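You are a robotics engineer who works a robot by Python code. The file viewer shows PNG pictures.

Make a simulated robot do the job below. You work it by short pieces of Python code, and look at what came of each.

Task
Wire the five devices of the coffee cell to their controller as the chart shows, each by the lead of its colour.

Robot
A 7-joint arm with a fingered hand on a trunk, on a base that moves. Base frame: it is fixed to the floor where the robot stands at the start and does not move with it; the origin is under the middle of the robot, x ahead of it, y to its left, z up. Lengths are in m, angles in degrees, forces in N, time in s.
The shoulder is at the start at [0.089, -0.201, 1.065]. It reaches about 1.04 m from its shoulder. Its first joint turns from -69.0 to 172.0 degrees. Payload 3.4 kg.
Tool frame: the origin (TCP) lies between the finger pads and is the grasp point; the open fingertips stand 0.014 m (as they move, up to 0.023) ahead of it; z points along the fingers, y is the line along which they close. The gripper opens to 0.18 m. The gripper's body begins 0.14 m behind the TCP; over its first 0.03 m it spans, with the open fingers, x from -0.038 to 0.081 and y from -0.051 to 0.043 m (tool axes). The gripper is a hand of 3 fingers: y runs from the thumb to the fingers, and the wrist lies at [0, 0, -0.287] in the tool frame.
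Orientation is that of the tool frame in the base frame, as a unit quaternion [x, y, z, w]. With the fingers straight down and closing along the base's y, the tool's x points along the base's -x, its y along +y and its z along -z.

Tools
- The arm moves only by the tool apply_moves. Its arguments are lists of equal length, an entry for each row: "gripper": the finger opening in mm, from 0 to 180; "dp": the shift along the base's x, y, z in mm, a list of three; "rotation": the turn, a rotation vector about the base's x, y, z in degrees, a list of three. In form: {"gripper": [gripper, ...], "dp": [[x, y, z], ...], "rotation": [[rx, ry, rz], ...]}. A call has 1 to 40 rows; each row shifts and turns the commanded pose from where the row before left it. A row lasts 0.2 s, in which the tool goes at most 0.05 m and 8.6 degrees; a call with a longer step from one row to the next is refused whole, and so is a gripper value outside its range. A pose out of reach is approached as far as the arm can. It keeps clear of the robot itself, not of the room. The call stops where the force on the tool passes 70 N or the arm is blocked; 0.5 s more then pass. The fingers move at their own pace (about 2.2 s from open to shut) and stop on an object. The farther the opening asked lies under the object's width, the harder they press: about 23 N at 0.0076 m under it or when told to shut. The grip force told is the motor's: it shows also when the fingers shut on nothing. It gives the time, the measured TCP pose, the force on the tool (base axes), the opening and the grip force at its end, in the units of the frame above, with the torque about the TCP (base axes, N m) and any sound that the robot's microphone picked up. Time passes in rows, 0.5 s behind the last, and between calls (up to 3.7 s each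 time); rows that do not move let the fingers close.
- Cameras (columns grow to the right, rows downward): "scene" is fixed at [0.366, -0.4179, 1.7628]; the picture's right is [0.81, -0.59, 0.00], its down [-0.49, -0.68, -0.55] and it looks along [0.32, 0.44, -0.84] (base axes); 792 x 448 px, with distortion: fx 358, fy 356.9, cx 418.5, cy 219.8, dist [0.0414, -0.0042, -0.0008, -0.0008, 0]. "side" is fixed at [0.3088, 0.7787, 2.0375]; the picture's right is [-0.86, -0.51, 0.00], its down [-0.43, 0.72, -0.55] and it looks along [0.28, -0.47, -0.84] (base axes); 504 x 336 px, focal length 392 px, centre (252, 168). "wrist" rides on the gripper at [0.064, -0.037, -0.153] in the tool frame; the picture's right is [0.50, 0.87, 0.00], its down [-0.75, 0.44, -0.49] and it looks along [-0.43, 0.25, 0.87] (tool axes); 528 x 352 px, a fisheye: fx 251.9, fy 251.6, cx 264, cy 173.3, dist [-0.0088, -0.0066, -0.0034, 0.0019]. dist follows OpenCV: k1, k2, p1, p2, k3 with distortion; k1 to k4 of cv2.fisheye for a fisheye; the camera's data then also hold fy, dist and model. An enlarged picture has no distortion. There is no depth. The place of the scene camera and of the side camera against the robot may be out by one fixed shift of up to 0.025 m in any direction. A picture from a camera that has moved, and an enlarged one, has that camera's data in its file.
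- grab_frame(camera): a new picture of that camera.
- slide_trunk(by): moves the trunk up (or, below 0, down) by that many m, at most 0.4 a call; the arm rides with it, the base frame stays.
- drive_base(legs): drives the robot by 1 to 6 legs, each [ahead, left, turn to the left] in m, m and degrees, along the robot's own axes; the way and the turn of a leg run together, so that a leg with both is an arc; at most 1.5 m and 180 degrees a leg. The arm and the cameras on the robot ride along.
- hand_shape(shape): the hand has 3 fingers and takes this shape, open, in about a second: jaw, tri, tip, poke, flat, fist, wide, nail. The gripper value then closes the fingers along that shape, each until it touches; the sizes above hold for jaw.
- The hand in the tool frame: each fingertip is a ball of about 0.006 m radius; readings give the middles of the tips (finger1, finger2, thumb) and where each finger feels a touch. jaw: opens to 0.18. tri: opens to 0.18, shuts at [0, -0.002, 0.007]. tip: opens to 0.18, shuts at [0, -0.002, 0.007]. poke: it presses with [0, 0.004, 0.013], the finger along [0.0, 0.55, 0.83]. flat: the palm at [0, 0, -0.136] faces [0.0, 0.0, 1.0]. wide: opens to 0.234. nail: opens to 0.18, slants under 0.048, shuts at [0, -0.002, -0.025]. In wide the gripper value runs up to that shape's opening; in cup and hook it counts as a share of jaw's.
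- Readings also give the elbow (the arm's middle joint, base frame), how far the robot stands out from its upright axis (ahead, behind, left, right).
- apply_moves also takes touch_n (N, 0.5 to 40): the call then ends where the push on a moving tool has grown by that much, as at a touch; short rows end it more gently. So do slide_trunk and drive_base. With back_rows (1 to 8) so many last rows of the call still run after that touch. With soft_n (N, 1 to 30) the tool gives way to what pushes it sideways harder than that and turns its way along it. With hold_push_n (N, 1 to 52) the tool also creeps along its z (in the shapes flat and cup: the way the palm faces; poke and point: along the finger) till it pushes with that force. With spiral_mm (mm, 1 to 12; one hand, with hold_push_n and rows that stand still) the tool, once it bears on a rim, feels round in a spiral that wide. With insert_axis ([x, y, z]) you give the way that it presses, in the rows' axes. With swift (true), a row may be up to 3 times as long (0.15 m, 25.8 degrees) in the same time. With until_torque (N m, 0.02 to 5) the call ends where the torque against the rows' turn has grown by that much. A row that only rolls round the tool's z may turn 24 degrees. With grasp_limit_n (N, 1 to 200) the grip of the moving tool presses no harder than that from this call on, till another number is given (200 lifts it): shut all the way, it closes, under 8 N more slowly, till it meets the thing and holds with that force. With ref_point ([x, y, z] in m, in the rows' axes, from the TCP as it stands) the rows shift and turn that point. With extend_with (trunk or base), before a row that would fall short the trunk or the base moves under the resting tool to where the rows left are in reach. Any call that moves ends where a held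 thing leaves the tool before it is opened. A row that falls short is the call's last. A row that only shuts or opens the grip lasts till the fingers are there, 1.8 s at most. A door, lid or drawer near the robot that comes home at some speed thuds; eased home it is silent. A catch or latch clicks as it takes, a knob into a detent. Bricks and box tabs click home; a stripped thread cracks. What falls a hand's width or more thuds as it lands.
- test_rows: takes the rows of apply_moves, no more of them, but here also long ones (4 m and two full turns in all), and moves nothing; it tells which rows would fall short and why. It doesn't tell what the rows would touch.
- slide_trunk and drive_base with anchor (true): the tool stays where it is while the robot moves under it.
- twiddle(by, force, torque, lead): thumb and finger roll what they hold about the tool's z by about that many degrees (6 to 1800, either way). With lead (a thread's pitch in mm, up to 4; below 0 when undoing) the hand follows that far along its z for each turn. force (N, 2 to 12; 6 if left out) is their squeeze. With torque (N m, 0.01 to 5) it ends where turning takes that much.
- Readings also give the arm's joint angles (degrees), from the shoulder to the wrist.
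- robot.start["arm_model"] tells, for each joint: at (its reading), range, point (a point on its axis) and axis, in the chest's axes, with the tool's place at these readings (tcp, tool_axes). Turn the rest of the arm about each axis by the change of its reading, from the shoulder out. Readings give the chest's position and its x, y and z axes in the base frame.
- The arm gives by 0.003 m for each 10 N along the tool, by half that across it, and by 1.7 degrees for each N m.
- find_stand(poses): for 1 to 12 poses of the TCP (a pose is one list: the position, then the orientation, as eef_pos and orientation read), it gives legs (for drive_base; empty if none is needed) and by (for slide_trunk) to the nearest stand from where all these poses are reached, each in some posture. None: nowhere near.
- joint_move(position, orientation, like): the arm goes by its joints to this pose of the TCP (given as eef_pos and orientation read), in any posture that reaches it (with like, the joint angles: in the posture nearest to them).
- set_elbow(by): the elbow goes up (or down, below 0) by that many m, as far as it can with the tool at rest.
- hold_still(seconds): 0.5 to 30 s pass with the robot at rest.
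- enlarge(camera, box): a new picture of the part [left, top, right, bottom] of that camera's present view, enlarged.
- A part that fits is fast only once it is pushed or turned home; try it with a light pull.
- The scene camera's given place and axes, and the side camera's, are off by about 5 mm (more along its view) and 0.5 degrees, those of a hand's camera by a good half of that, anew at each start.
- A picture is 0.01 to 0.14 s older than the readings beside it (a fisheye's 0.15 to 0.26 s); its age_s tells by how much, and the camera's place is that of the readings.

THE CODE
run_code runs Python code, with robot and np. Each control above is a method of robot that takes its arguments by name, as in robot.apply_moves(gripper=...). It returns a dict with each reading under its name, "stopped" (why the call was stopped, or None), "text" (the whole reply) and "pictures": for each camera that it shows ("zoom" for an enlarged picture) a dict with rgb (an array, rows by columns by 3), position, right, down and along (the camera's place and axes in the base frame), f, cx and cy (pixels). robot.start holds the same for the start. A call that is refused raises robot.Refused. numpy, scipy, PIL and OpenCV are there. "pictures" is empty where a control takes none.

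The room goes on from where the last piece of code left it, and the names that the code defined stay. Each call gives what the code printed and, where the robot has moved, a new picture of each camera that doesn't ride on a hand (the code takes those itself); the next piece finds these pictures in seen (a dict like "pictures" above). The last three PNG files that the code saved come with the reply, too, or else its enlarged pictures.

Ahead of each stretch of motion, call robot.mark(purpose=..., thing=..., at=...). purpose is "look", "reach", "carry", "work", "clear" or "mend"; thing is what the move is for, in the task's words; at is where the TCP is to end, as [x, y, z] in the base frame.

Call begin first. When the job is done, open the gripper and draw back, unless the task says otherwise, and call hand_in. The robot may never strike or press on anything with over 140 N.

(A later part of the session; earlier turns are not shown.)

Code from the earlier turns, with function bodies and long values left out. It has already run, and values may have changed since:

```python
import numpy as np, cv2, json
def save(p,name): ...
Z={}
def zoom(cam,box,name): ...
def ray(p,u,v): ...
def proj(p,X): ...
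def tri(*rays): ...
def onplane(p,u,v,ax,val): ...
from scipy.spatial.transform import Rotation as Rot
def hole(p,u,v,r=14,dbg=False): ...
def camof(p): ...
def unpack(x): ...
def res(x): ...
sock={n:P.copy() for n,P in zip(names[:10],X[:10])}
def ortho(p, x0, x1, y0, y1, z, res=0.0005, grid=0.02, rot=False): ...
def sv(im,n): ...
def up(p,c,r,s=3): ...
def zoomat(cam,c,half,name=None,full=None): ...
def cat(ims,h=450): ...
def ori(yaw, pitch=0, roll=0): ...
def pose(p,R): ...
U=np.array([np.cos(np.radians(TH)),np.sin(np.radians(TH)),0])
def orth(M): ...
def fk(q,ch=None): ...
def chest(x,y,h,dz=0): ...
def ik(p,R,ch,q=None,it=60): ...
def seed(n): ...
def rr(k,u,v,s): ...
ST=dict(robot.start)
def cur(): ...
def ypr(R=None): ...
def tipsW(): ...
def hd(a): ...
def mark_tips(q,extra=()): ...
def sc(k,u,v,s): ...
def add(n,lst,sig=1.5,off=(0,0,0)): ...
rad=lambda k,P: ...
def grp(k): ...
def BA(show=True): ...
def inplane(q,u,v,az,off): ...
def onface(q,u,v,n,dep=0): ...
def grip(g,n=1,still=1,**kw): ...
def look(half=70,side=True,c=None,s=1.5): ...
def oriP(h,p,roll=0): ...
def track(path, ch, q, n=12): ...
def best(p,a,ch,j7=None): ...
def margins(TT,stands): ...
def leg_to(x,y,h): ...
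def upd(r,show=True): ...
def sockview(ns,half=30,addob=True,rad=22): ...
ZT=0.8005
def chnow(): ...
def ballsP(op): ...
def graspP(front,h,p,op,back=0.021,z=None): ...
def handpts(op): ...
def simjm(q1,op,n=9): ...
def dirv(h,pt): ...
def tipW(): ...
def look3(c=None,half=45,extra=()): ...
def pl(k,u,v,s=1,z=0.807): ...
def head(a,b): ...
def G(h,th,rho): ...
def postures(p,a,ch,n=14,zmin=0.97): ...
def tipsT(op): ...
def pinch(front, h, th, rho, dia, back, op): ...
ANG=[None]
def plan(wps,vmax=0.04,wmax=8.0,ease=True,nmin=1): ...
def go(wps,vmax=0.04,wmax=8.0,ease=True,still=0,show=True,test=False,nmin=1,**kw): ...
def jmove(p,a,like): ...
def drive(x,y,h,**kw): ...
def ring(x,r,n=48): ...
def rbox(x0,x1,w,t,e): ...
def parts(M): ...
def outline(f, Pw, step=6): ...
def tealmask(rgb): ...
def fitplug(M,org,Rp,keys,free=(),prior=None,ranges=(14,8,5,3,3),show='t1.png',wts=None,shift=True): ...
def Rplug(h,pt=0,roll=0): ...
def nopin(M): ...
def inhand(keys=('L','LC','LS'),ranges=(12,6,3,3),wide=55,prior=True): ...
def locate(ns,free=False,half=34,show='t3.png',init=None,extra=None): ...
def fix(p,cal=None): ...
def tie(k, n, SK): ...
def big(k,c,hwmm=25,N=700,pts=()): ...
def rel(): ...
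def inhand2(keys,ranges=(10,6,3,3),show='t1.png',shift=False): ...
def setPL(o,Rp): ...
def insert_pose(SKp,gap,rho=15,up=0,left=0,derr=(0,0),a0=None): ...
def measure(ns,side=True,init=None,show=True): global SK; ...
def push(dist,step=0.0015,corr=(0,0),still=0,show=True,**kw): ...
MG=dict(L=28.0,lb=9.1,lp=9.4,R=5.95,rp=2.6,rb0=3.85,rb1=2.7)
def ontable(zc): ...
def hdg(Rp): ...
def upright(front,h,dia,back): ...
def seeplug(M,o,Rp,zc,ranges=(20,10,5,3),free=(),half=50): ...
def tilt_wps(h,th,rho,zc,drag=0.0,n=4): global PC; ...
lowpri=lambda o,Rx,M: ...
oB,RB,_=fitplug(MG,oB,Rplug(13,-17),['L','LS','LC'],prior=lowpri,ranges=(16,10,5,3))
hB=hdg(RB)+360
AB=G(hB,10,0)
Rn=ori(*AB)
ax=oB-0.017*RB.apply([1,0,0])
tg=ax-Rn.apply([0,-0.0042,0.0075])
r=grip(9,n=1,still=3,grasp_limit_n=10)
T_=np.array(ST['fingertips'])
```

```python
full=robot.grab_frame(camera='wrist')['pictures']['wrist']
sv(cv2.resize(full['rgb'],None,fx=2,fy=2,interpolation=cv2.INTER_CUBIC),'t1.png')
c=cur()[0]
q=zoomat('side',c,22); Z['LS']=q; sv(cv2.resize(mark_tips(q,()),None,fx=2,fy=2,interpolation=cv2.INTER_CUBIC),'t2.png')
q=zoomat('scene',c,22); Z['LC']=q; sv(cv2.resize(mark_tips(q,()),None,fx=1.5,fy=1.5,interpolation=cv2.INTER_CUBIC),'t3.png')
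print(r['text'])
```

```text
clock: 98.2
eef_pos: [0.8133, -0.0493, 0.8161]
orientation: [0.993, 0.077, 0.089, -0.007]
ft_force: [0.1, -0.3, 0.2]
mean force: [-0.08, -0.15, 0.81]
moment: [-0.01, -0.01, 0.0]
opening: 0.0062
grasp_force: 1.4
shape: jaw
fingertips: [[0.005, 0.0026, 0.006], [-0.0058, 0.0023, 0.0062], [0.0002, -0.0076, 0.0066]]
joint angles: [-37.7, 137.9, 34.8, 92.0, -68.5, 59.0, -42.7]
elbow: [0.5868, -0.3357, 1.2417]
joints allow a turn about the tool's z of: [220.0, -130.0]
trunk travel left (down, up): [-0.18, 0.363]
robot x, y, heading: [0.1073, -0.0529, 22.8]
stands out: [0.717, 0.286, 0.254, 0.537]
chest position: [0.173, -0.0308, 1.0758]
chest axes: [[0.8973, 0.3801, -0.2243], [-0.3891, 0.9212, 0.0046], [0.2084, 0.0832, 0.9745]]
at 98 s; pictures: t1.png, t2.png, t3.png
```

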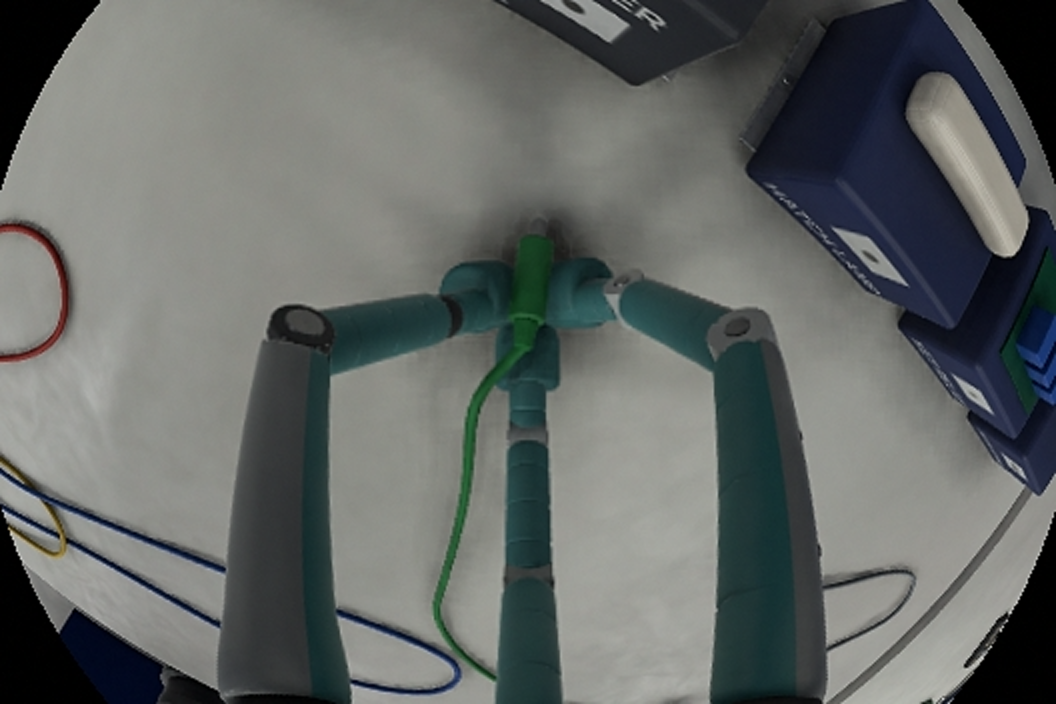

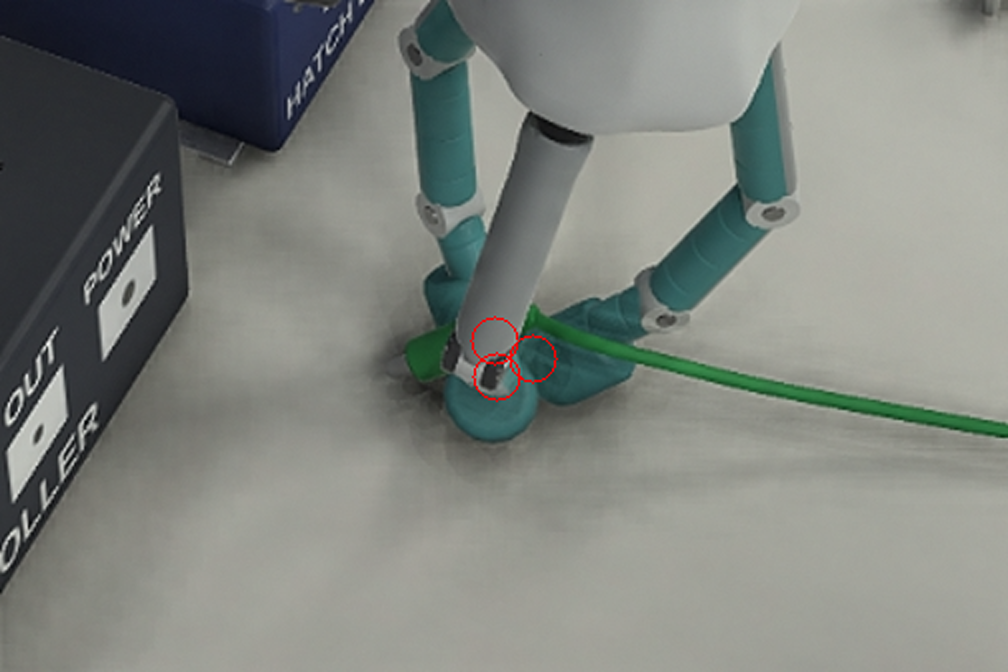

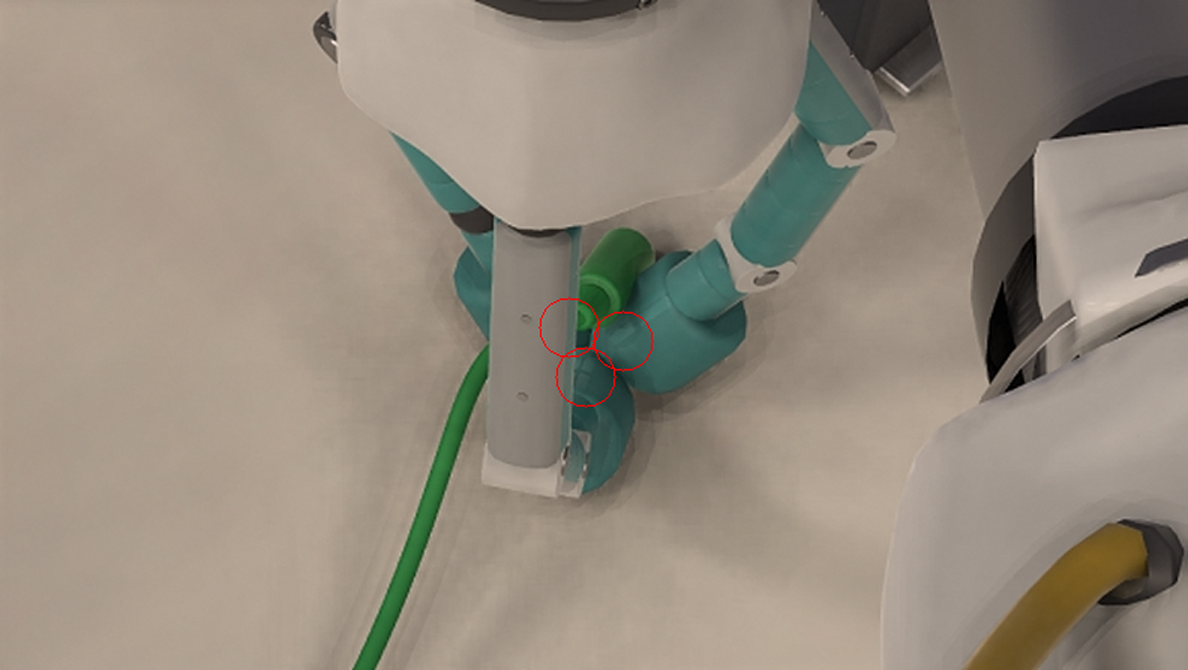

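```python
p,R=cur()
tgt=np.array([p[0]+0.001,p[1]+0.001,0.8185])
robot.mark(purpose="mend",thing="green lead's plug",at=tgt.tolist())
r=go([(tgt,G(372,0,0),32)],vmax=0.02,wmax=3,still=4,nmin=4)
Z['L']=zoomat('wrist',cur()[0]+np.array([0.005,0,-0.01]),70)
sv(cv2.resize(mark_tips(Z['L'],()),None,fx=1.5,fy=1.5,interpolation=cv2.INTER_CUBIC),'t1.png')
q=zoomat('side',cur()[0],22); Z['LS']=q; sv(cv2.resize(q['rgb'],None,fx=2,fy=2,interpolation=cv2.INTER_CUBIC),'t2.png')
q=zoomat('scene',cur()[0],22); Z['LC']=q; sv(q['rgb'],'t3.png')
```

```text
stopped: None | ypr [-168.1   -0.     0. ]
clock: 100.2
eef_pos: [0.8149, -0.0478, 0.819]
ft_force: [0.3, -0.4, -0.9]
mean force: [0.18, 0.15, -0.17]
moment: [0.02, -0.02, 0.0]
opening: 0.0313
grasp_force: 0.0
fingertips: [[0.0192, 0.0113, 0.0084], [-0.0188, 0.0111, 0.0065], [-0.0002, -0.0221, 0.0075]]
joint angles: [-43.1, 140.2, 37.7, 80.9, -58.3, 68.7, -56.1]
elbow: [0.6017, -0.3133, 1.2241]
robot x, y, heading: [0.1073, -0.0529, 22.8]
at 100 s; pictures: scene, side, t1.png, t2.png, t3.png
```

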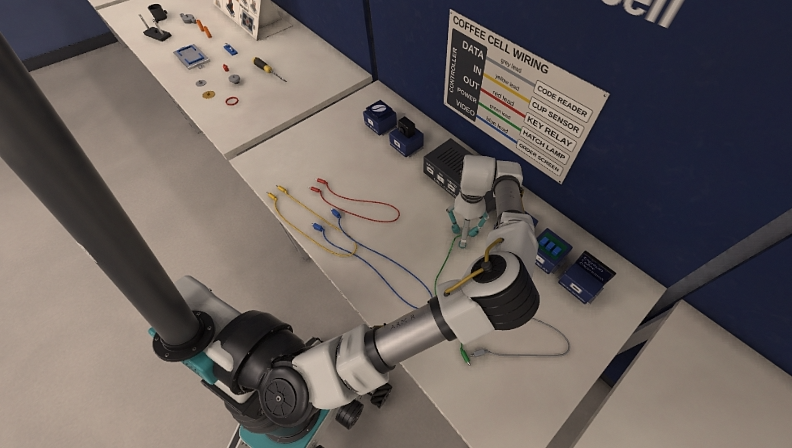

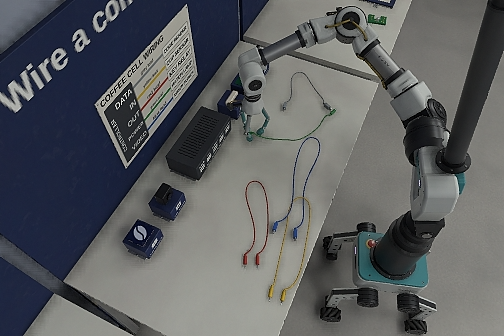

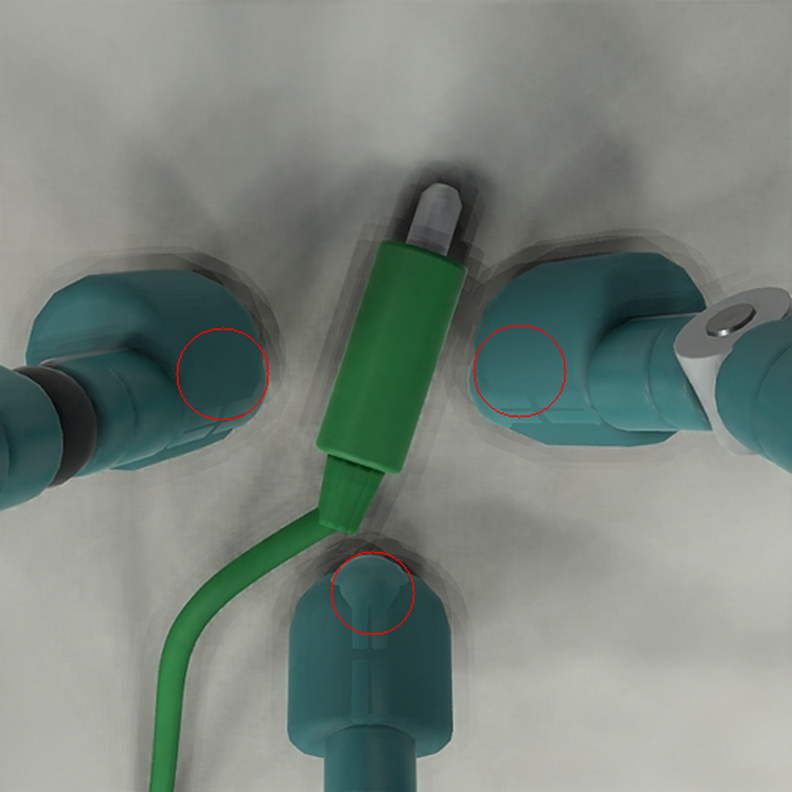

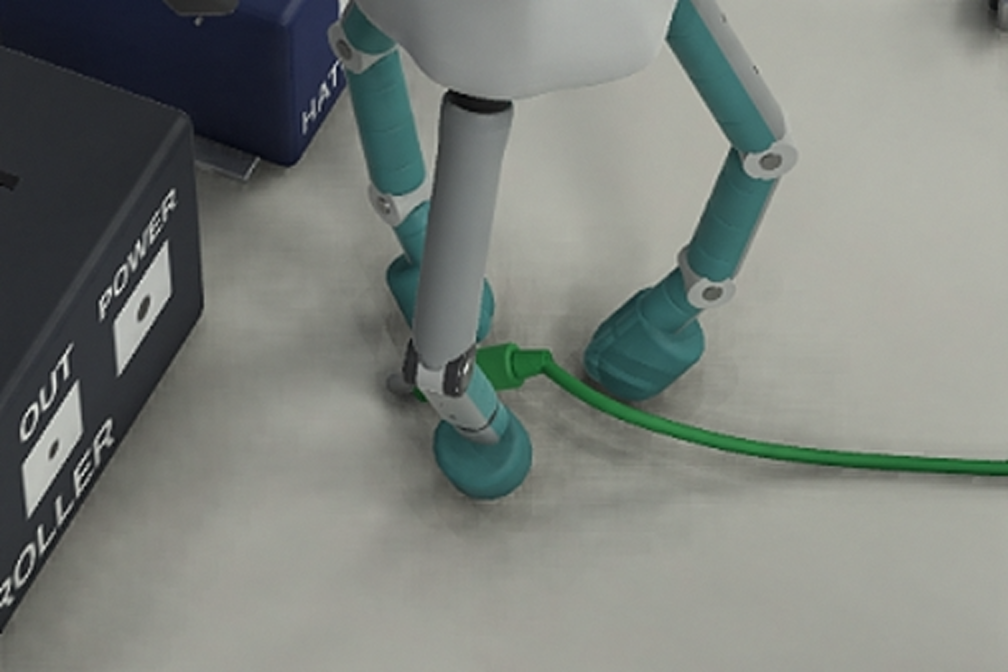

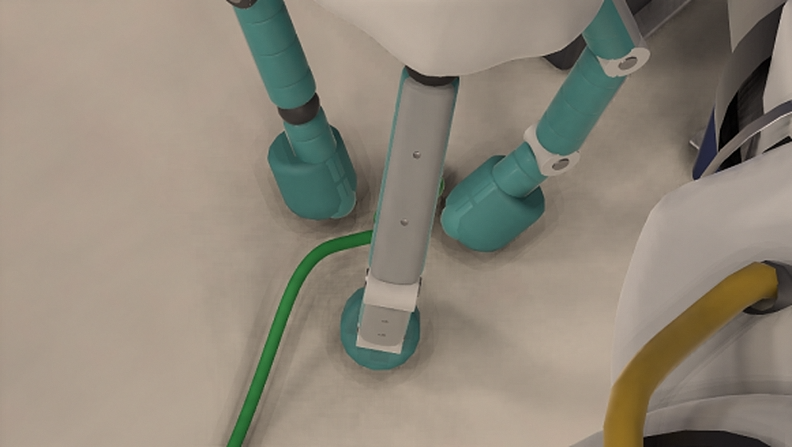

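```python
f=fix(Z['L'])
# front face centre and rear-face centre picked in the wrist picture
pf=pl('L',424,256,1.5,ZT+0.0063); 
for zz in (0.0063,0.010,0.014): print(zz,pf,pl('L',358,458,1.5,ZT+zz),np.linalg.norm(pf-pl('L',358,458,1.5,ZT+zz)))
```

```text
0.0063 [ 0.8381 -0.0361  0.8068] [ 0.8112 -0.0488  0.8068] 0.029800883814957515
0.01 [ 0.8381 -0.0361  0.8068] [ 0.8125 -0.0477  0.8105] 0.02834771078161016
0.014 [ 0.8381 -0.0361  0.8068] [ 0.814  -0.0464  0.8145] 0.027387160952476192
at 100 s; pictures: none, as the robot has not moved
```

```python
o,Rp,_=fitplug(MG,np.array([0.8381,-0.0361,0.8068]),Rplug(25,-14),['L','LS'],prior=lowpri,ranges=(14,8,4,3),shift=True)
setPL(o,Rp)
o1,Rp1,_=fitplug(MG,o,Rp,['L'],prior=lowpri,ranges=(6,4,3),show='t2.png')
```

```text
front [ 0.8379 -0.0364  0.8051] heading 22.3 pitch -22.6  pts [112, 31] med res 0.52 offs mm [[-0.1, -0.0]] {}
tool: front [24.8239 -6.4052 13.9215] theta 22.9 skew -9.5 | tips behind front [10.2 45.4 22.6] tips above axis [  2.9 -10.2  -3.8]
front [ 0.8378 -0.0365  0.8048] heading 22.2 pitch -23.1  pts [111] med res 0.49 offs mm [] {}
at 100 s; pictures: t1.png, t2.png
```

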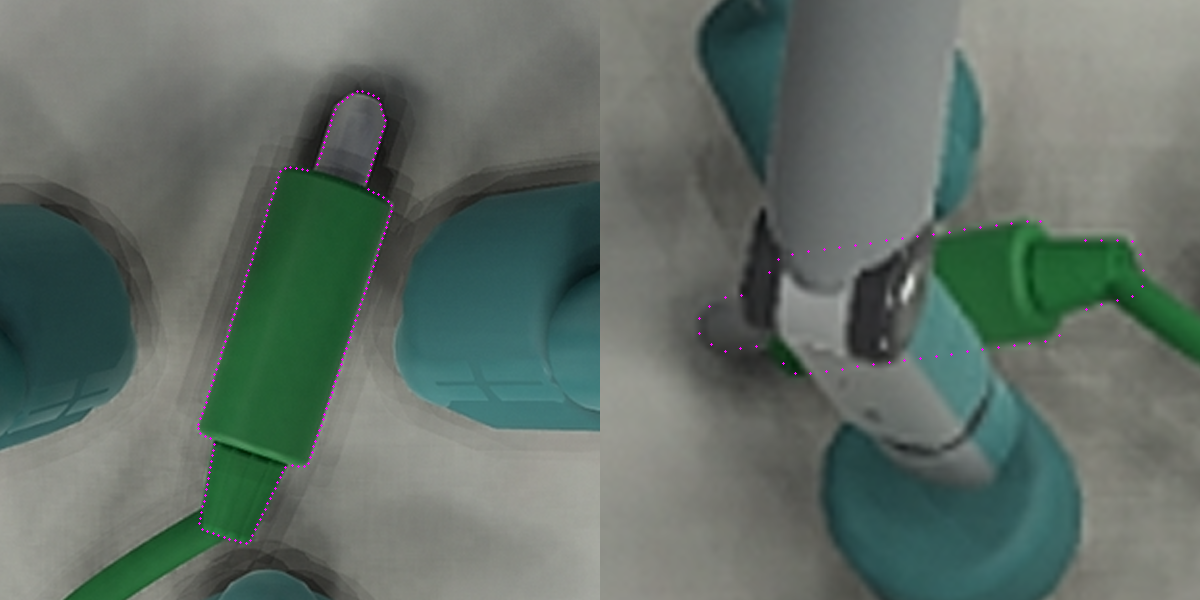

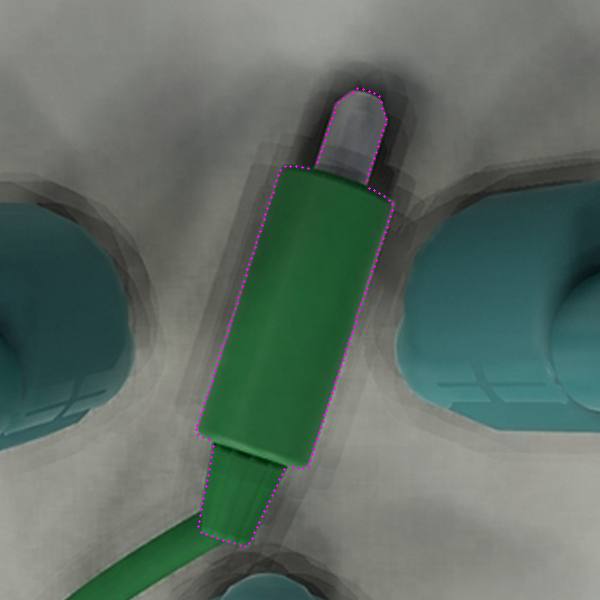

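```python
oB,RB=o,Rp
d=RB.apply([1,0,0]); P=oB-0.0155*d+np.array([0,0,0.0012])
a=G(382.3,-15,0); tgt=P-ori(*a).apply([0,-0.0044,0.0073])
print(tgt, [(tgt+ori(*a).apply(t))[2]-0.0073-ZT for t in ([0.015,0.0087,0.008],[-0.015,0.0087,0.007],[0,-0.0175,0.007])])
robot.mark(purpose="mend",thing="green lead's plug",at=tgt.tolist())
if go([(tgt,a,23)],vmax=0.01,wmax=4,test=True):
    r=go([(tgt,a,23)],vmax=0.01,wmax=4,still=3,nmin=4)
    Z['L']=zoomat('wrist',oB-0.012*d,55)
    o,Rp,_=fitplug(MG,oB,RB,['L'],prior=lowpri,ranges=(14,8,4,3)); setPL(o,Rp)
    print(tipsW()[:,2]-ZT)
```

```text
[ 0.828  -0.0452  0.8193] [np.float64(-0.00012520706523744263), np.float64(0.00860529011412725), np.float64(0.00472300443758944)]
6 every row is in reach
stopped: None | ypr [-158.    15.1   -0. ]
clock: 102.1
eef_pos: [0.8285, -0.0452, 0.8182]
ft_force: [-0.3, -0.9, -0.2]
mean force: [-0.3, -0.2, 0.26]
moment: [0.02, 0.0, -0.03]
opening: 0.0228
grasp_force: 0.1
fingertips: [[0.0151, 0.0093, 0.0078], [-0.0157, 0.0095, 0.0081], [-0.0006, -0.0178, 0.0075]]
joint angles: [-58.3, 146.3, 51.5, 56.8, -57.4, 91.4, -75.1]
elbow: [0.6329, -0.2564, 1.1624]
robot x, y, heading: [0.1073, -0.0529, 22.8]
front [ 0.8379 -0.0368  0.8047] heading 19.2 pitch -21.7  pts [130] med res 0.47 offs mm [] {}
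tool: front [14.9239 -4.2958  9.9126] theta 6.6 skew 2.6 | tips behind front [-0.5 30.  16.3] tips above axis [ 2.1 -1.7  0.6]
[0.0062 0.014  0.0106]
at 102 s; pictures: scene, side, t1.png
```

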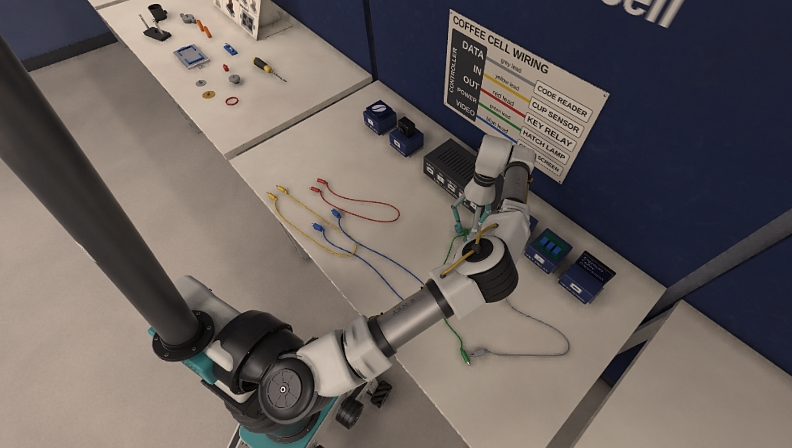

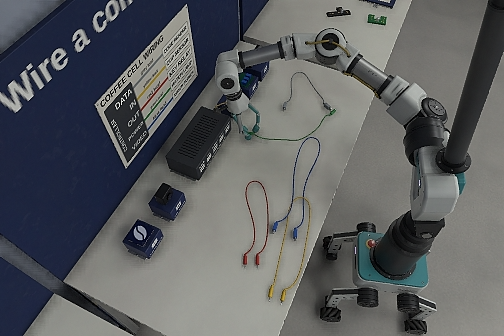

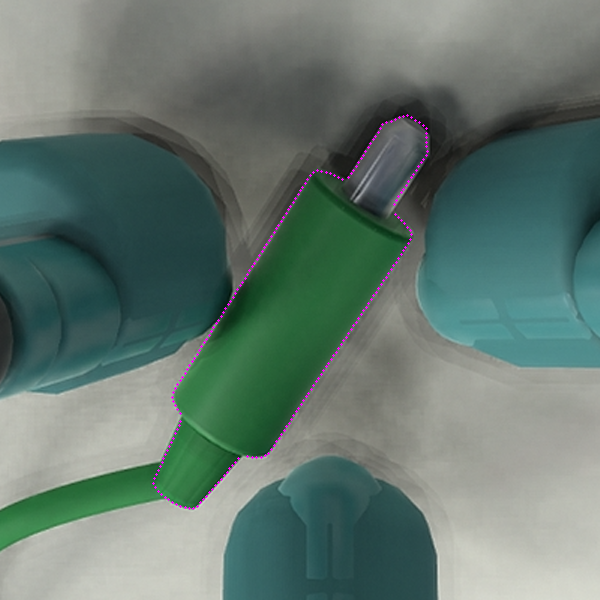

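```python
r=grip(10,n=3,still=4,grasp_limit_n=7)
T_=np.array(ST['fingertips']); PC=(T_[2]+T_[:2].mean(0))/2
inhand(keys=('L','LS'))
print(r['text'])
```

```text
stopped: None | ypr [-158.   15.    0.]
clock: 103.9
eef_pos: [0.8285, -0.045, 0.8183]
ft_force: [-0.1, 0.2, -0.6]
mean force: [-0.11, -0.08, 0.06]
moment: [-0.02, 0.01, -0.01]
opening: 0.0156
grasp_force: 4.5
fingertips: [[0.0067, 0.0065, 0.0047], [-0.006, 0.0056, 0.0051], [-0.0002, -0.0142, 0.0071]]
touch: [[0.0068, 0.0023, 0.0076], [-0.0059, 0.0026, 0.0054], [0.0, -0.0103, 0.0069]]
joint angles: [-58.3, 146.4, 51.4, 56.8, -57.4, 91.4, -75.1]
elbow: [0.6329, -0.2564, 1.1624]
robot x, y, heading: [0.1072, -0.0529, 22.8]
front [ 0.8392 -0.0378  0.805 ] heading 21.0 pitch -21.9  pts [56, 11] med res 0.54 offs mm [[0.1, 0.4]] {}
tool: front [15.6056 -2.6781  9.6382] theta 6.9 skew 0.9 | tips behind front [ 9.3 21.9 16.2] tips above axis [3.8 1.9 0.6]
clock: 103.9
eef_pos: [0.8285, -0.045, 0.8183]
orientation: [0.973, 0.189, -0.128, 0.025]
ft_force: [-0.1, 0.2, -0.6]
mean force: [-0.11, -0.08, 0.06]
moment: [-0.02, 0.01, -0.01]
opening: 0.0156
grasp_force: 4.5
shape: jaw
fingertips: [[0.0067, 0.0065, 0.0047], [-0.006, 0.0056, 0.0051], [-0.0002, -0.0142, 0.0071]]
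touch: [[0.0068, 0.0023, 0.0076], [-0.0059, 0.0026, 0.0054], [0.0, -0.0103, 0.0069]]
joint angles: [-58.3, 146.4, 51.4, 56.8, -57.4, 91.4, -75.1]
elbow: [0.6329, -0.2564, 1.1624]
joints allow a turn about the tool's z of: [240.0, -100.0]
trunk travel left (down, up): [-0.18, 0.363]
robot x, y, heading: [0.1072, -0.0529, 22.8]
stands out: [0.805, 0.286, 0.254, 0.48]
chest position: [0.1737, -0.0316, 1.0741]
chest axes: [[0.8975, 0.3801, -0.2237], [-0.3891, 0.9212, 0.0044], [0.2077, 0.0831, 0.9747]]
at 104 s; pictures: scene, side, t1.png
```

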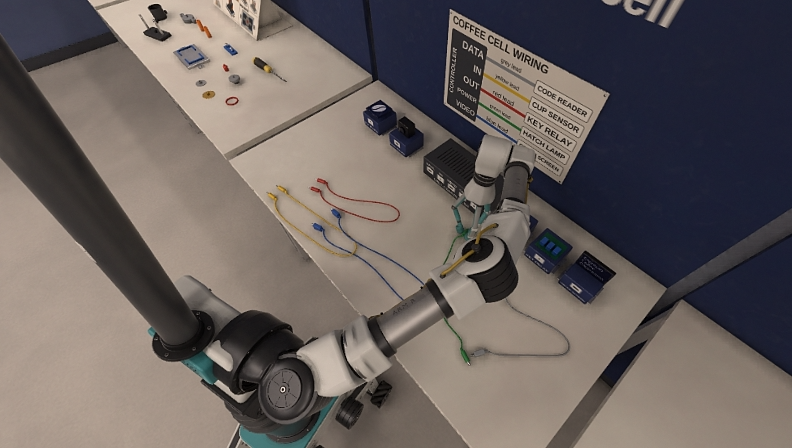

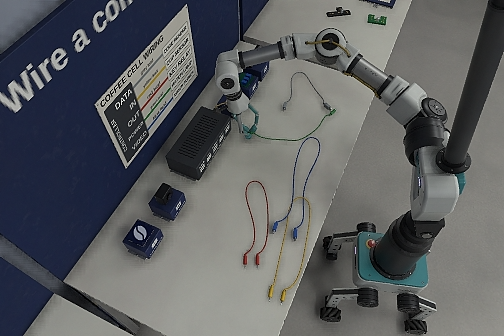

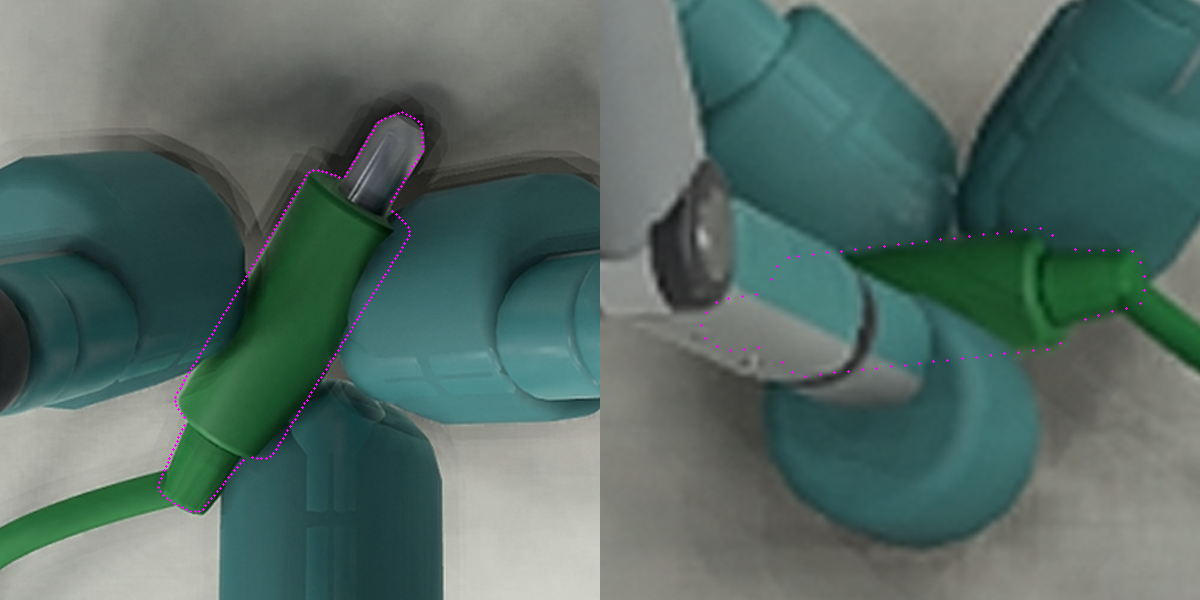

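```python
def pivot_wps(h1,th1,rho1,zc,shift=(0,0),n=4):
    global PC
    T_=np.array(ST['fingertips']); PC=(T_[2]+T_[:2].mean(0))/2
    p,R=cur(); c=p+R.apply(PC); a0=np.array(ANG[0],float); a1=np.array(G(h1,th1,rho1),float); w=[]
    for t in np.linspace(0,1,n+1)[1:]:
        a=a0+(a1-a0)*t; cc=c+np.r_[shift,0]*t; cc[2]=c[2]+(zc-c[2])*t; w.append((cc-ori(*a).apply(PC),a,None))
    return w
def touches():
    print('tips',(np.array(ST['fingertips'])*1000).round(1).tolist(),'touch',[None if t is None else (np.array(t)*1000).round(1).tolist() for t in ST.get('touch',[])] if 'touch' in r['text'] else None,'F',ST['grasp_force'],'open',ST['opening'])
w=pivot_wps(376,32,-5,0.8098)
robot.mark(purpose="carry",thing="green lead's plug",at=w[-1][0].tolist())
if go(w,vmax=0.01,wmax=5,test=True):
    r=go(w,vmax=0.01,wmax=5,still=3)
    p,R=cur(); c=p+R.apply(PC); setPL(c+0.0157*dirv(376,5)-np.array([0,0,0.0015]),Rplug(376,5))
    inhand(keys=('L','LS'),ranges=(16,8,4,3))
    print(tipsW()[:,2]-ZT)
```

```text
11 every row is in reach
stopped: None | ypr [-164.   -31.7    5.3]
clock: 106.9
eef_pos: [0.8235, -0.0466, 0.8168]
ft_force: [-0.3, -0.7, 0.2]
mean force: [0.2, -0.01, -0.06]
moment: [0.01, 0.04, 0.01]
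opening: 0.0153
grasp_force: 4.8
fingertips: [[0.0066, 0.0058, 0.0051], [-0.006, 0.0056, 0.0051], [-0.0002, -0.0142, 0.0071]]
touch: [[0.0045, 0.0026, 0.0072], [-0.0045, 0.0025, 0.0055], [0.0001, -0.0095, 0.0072]]
joint angles: [-39.3, 130.6, 44.1, 109.7, -105.8, 57.7, -21.6]
elbow: [0.5782, -0.3742, 1.2184]
robot x, y, heading: [0.1072, -0.0529, 22.8]
tool: front [13.3193 -4.0934 14.32  ] theta 26.7 skew 0.4 | tips behind front [10.1 21.3 15.4] tips above axis [ 5.2 -0.4  0.4]
front [ 0.8428 -0.038   0.8121] heading 15.7 pitch 6.3  pts [65, 16] med res 0.30 offs mm [[2.0, 1.0]] {}
tool: front [15.5382 -3.3635 14.7366] theta 25.4 skew 0.8 | tips behind front [12.1 23.5 17.6] tips above axis [ 4.9 -0.5  0.1]
[0.016  0.0094 0.0089]
at 107 s; pictures: scene, side, t1.png
```

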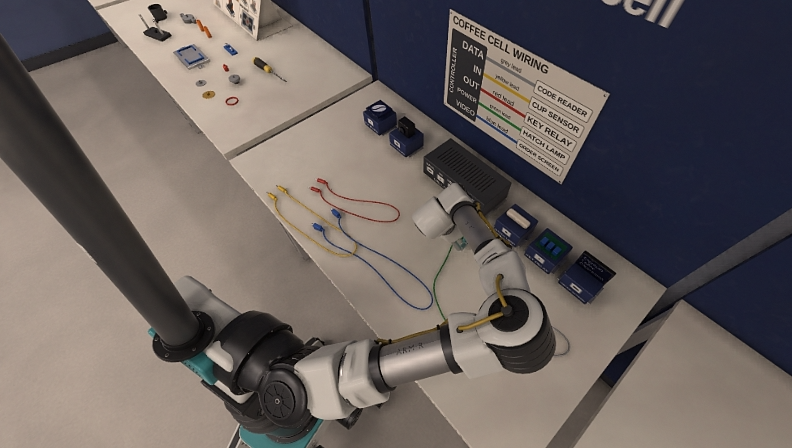

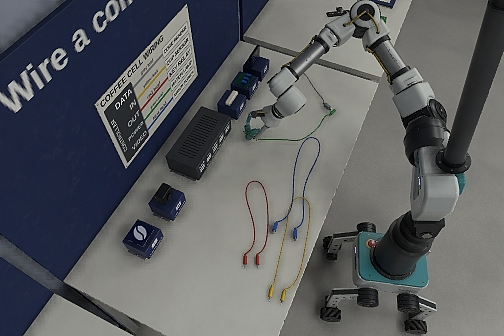

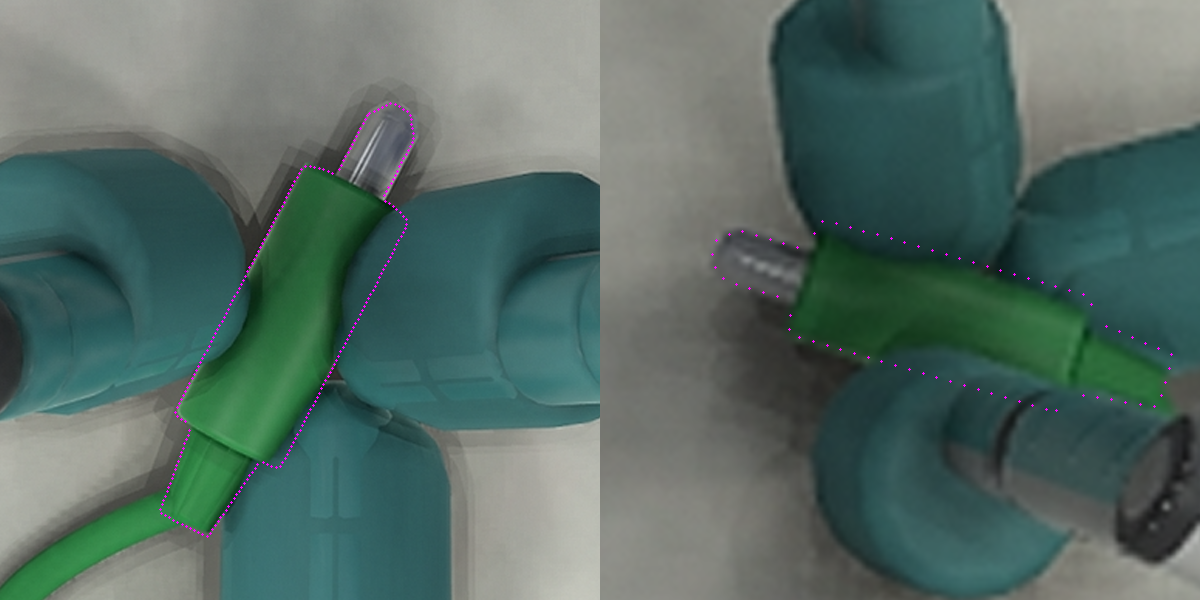

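```python
SK=sock['POWER']+0.002*U
pt,a=insert_pose(SK,0.010,rho=-18)
pm,_=insert_pose(SK,0.028,rho=-18,up=-0.002)
print(pt,a)
p,R=cur()
w=[(p+np.array([0.001,0.002,0.012]),(np.array(ANG[0])*0.8+a*0.2),None),(pm,a,None),(pt,a,None)]
robot.mark(purpose="carry",thing="green lead's plug to POWER",at=pt.tolist())
if go(w,vmax=0.012,wmax=4,test=True):
    r=go(w,vmax=0.012,wmax=4,still=3,grasp_limit_n=13)
    measure(['POWER','OUT'])
```

```text
[ 0.8582 -0.0013  0.8479] [187.1761 -25.1458  18.    ]
9 every row is in reach
stopped: None | ypr [-172.5  -25.2   17.9]
clock: 109.4
eef_pos: [0.8581, -0.0016, 0.8463]
ft_force: [-0.1, 0.8, -0.2]
mean force: [0.07, 0.09, 0.21]
moment: [0.0, -0.01, 0.0]
opening: 0.014
grasp_force: 8.7
fingertips: [[0.0057, 0.0066, 0.0045], [-0.0052, 0.0048, 0.0051], [-0.0005, -0.0128, 0.0074]]
touch: [[0.0031, 0.003, 0.0066], [-0.0047, 0.0032, 0.0048], [0.0002, -0.0102, 0.0066]]
joint angles: [-48.7, 146.8, 56.4, 88.7, -96.9, 78.7, -26.1]
elbow: [0.618, -0.2594, 1.2118]
robot x, y, heading: [0.1073, -0.0529, 22.8]
locate POWER shift (in,left,up) mm [ 1.58 -0.68 -1.13] turn deg [-0.18  0.3   0.06] size 30.11 21.91 med res 0.18 [56, 56]
LS2 tied [-0.25  0.  ] 60
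front [0.8776 0.0018 0.8398] heading 8.0 pitch 5.3  pts [67, 16] med res 0.20 offs mm [[-0.0, 0.0]] {}
tool: front [15.3558 -2.7905 13.8197] theta 20.0 skew 1.2 | tips behind front [12.1 22.1 17.3] tips above axis [5.5 1.2 0.6]
tip rel (in,left,up) [-10.28   0.44   1.33]
at 109 s; pictures: scene, side, t1.png
```

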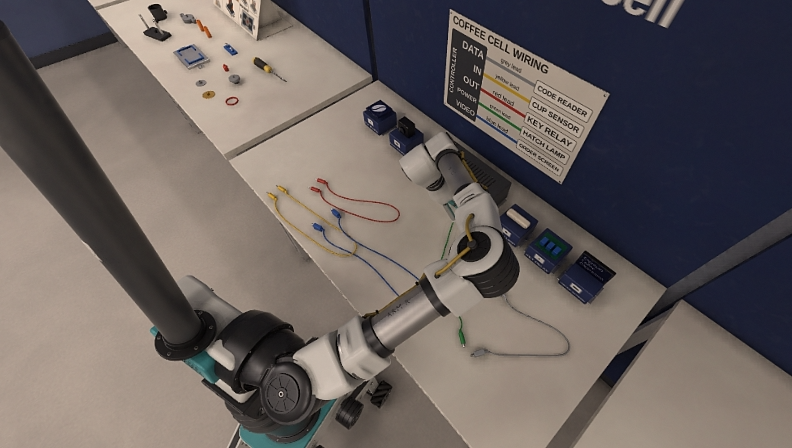

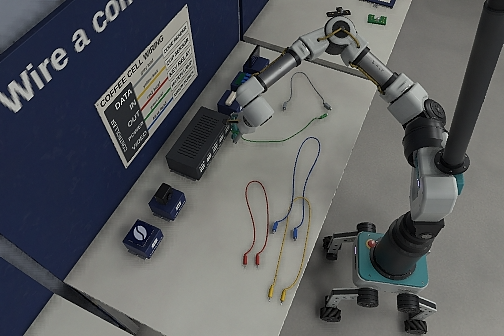

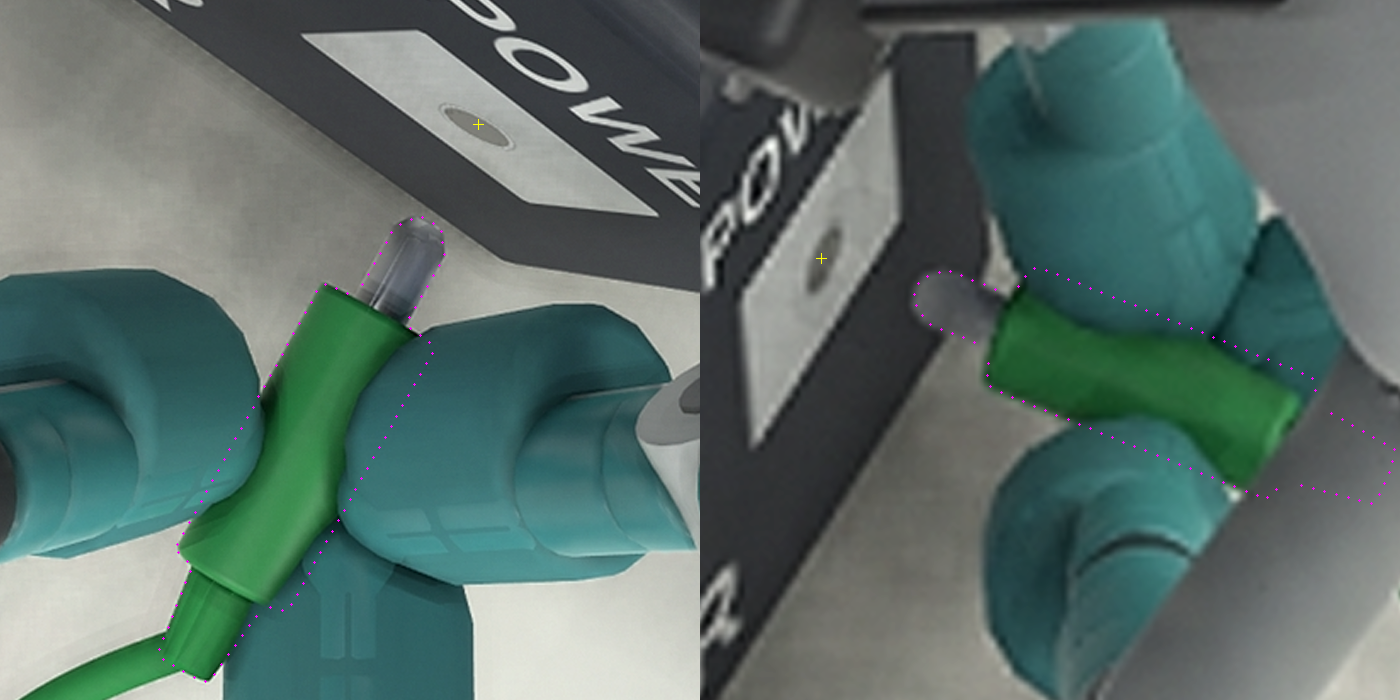

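```python
robot.mark(purpose="work",thing="green lead's plug into POWER",at=(cur()[0]+0.0197*U).tolist())
r=push(0.009,step=0.003,corr=(-0.4,-1.1),still=3)
measure(['POWER','OUT'])
```

```text
stopped: None | ypr [-172.5  -25.2   17.9]
clock: 110.7
eef_pos: [0.8661, -0.0016, 0.8463]
ft_force: [-0.5, -0.3, -0.1]
mean force: [0.1, -0.12, 0.19]
moment: [-0.02, 0.01, -0.03]
opening: 0.014
grasp_force: 8.6
fingertips: [[0.0057, 0.0066, 0.0045], [-0.0052, 0.0048, 0.0051], [-0.0005, -0.0128, 0.0074]]
touch: [[0.0033, 0.0025, 0.0068], [-0.0039, 0.003, 0.005], [0.0002, -0.0101, 0.0071]]
joint angles: [-50.1, 146.7, 57.6, 86.9, -97.7, 79.0, -27.4]
elbow: [0.6197, -0.2584, 1.2063]
robot x, y, heading: [0.1072, -0.0529, 22.8]
F(in,left,up) [ 0.1 -0.1  0.2]
tip rel (in,left,up) [-2.33 -0.44  1.33]
locate POWER shift (in,left,up) mm [ 2.21  0.67 -1.83] turn deg [-0.13  0.2  -0.06] size 30.1 21.91 med res 0.17 [53, 56]
LS2 tied [-0.5   0.25] 40
front [0.8854 0.0037 0.841 ] heading 0.3 pitch -11.3  pts [31, 11] med res 0.29 offs mm [[-0.0, 0.0]] {}
tool: front [16.1361 -4.2237 12.2415] theta 38.1 skew 3.3 | tips behind front [12.4 20.6 16.5] tips above axis [-0.4 -7.6 -6.5]
tip rel (in,left,up) [-3.15 -1.11  0.56]
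at 111 s; pictures: scene, side, t1.png
```

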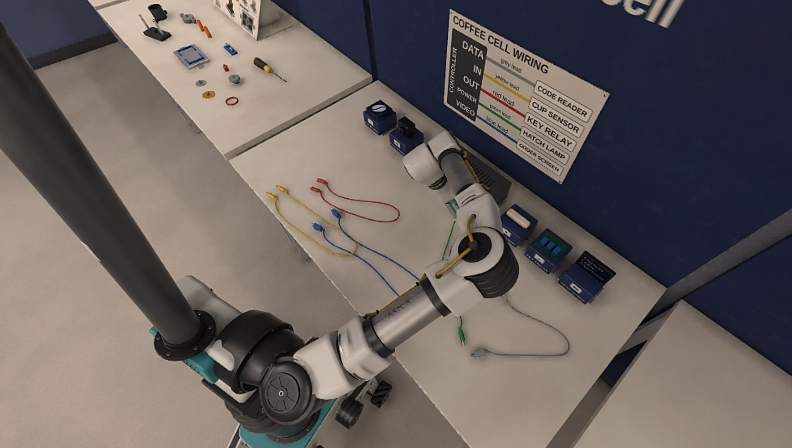

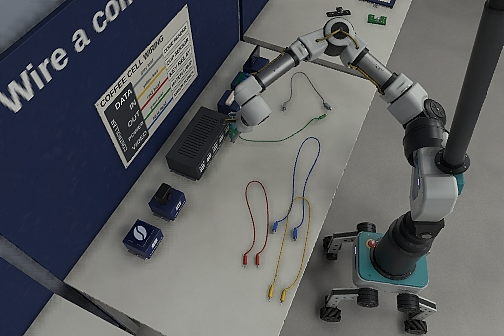

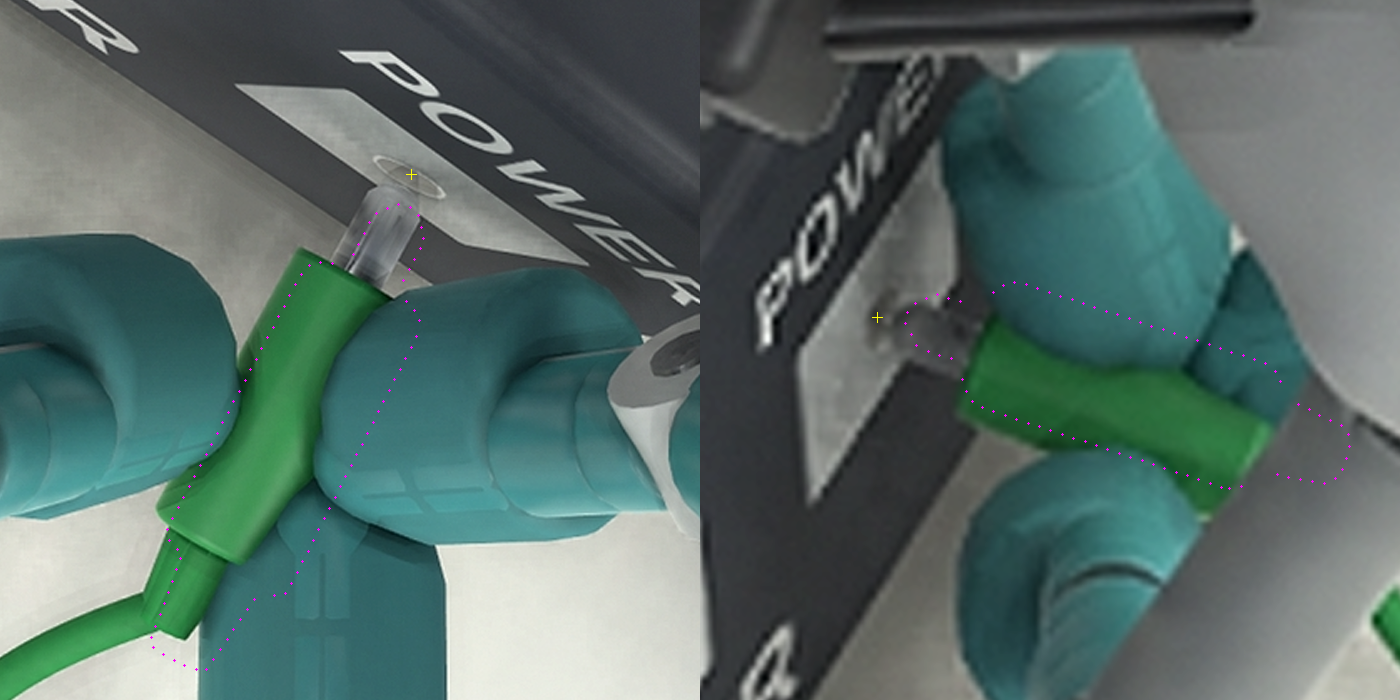

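```python
def resetPL(o_mm,theta,skew):
    p,R=cur(); d=np.array([np.cos(np.radians(theta))*np.cos(np.radians(skew)),np.sin(np.radians(skew)),np.sin(np.radians(theta))*np.cos(np.radians(skew))])
    dw=R.apply(d); setPL(p+R.apply(np.array(o_mm)/1000),Rplug(np.degrees(np.arctan2(dw[1],dw[0])),np.degrees(np.arcsin(dw[2]))))
resetPL([15.36,-2.79,13.82],20,1.2)
SK,RK=locate(['POWER','OUT'],show=None,init=SK-sock['POWER'])
c=tipW()-0.010*U; Z['L']=zoomat('wrist',c-0.006*U,55); Z['LS2']=zoomat('side',c,20); tie('LS2','POWER',SK)
rel()
sv(np.hstack([big(k,c-0.004*U,32,700,[SK]) for k in ['L','LS2']]),'t1.png')
print(Z['L'].keys(), Z['L'].get('age_s'))
```

```text
tool: front [15.36 -2.79 13.82] theta 20.0 skew 1.2 | tips behind front [12.1 22.1 17.3] tips above axis [5.5 1.2 0.6]
locate POWER shift (in,left,up) mm [ 2.22  0.62 -1.89] turn deg [-0.1   0.23 -0.05] size 30.13 21.9 med res 0.20 [53, 56]
LS2 tied [-0.5   0.25] 40
tip rel (in,left,up) [-2.96 -1.74  2.09]
dict_keys(['position', 'right', 'down', 'along', 'f', 'cx', 'cy', 'age_s', 'rgb']) 0.243
at 111 s; pictures: t1.png
```

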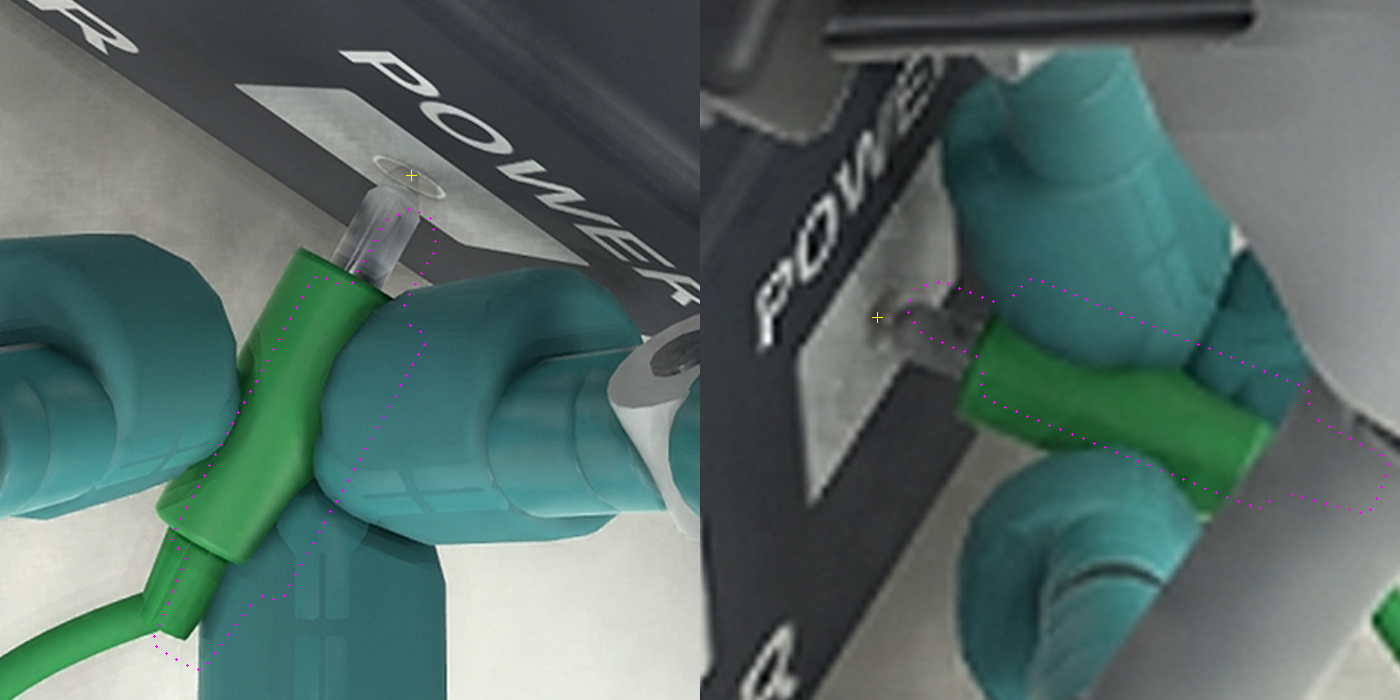

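```python
g=robot.grab_frame(camera='wrist'); print(g['text']); print([k for k in g])
p,R=cur(); q=g['pictures']['wrist']; print(R.inv().apply(np.array(q['position'])-p), R.inv().apply(q['along']), R.inv().apply(q['right']))
```

```text
taken
['stopped', 'text', 'taken', 'pictures']
[ 0.0644 -0.0383 -0.1511] [-0.4263  0.2451  0.8708] [ 0.4981  0.8671 -0.0002]
at 111 s; pictures: none, as the robot has not moved
```

```python
s0=robot.start; q0=s0['pictures']['wrist']; p0_=np.array(s0['eef_pos']); R0_=Rot.from_quat(s0['orientation'])
CAMP=R0_.inv().apply(np.array(q0['position'])-p0_); CAMR=R0_.inv()*Rot.from_matrix(np.array([q0['right'],q0['down'],q0['along']]).T); print(CAMP,CAMR.as_matrix().T)
def sync():
    q=robot.grab_frame(camera='wrist')['pictures']['wrist']; Rc=Rot.from_matrix(np.array([q['right'],q['down'],q['along']]).T); R=Rc*CAMR.inv(); p=np.array(q['position'])-R.apply(CAMP)
    p1,R1=cur(); print('sync: moved',((p-p1)*1000).round(1),'deg %.2f'%np.degrees((R*R1.inv()).magnitude())); ST['eef_pos']=p.tolist(); ST['orientation']=R.as_quat().tolist()
sync()
resetPL([15.36,-2.79,13.82],20,1.2)
measure(['POWER','OUT'])
```

```text
[ 0.0643 -0.0375 -0.1529] [[ 0.4985  0.8669  0.0013]
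 [-0.7534  0.4339 -0.494 ]
 [-0.4288  0.2453  0.8695]]
sync: moved [ 1.3  0.4 -1.7] deg 0.17
tool: front [15.36 -2.79 13.82] theta 20.0 skew 1.2 | tips behind front [12.1 22.1 17.3] tips above axis [5.5 1.2 0.6]
locate POWER shift (in,left,up) mm [ 2.21  0.63 -1.88] turn deg [-0.08  0.23 -0.05] size 30.13 21.9 med res 0.17 [53, 56]
LS2 tied [-0.5   0.25] 40
front [0.8869 0.0041 0.8385] heading 8.4 pitch 6.9  pts [68, 14] med res 0.29 offs mm [[0.0, -0.0]] {}
tool: front [15.9359 -4.3709 13.1007] theta 18.5 skew 1.2 | tips behind front [12.2 22.4 17.6] tips above axis [4.9 0.9 0.2]
tip rel (in,left,up) [-1.42  0.42  1.04]
at 111 s; pictures: t1.png
```

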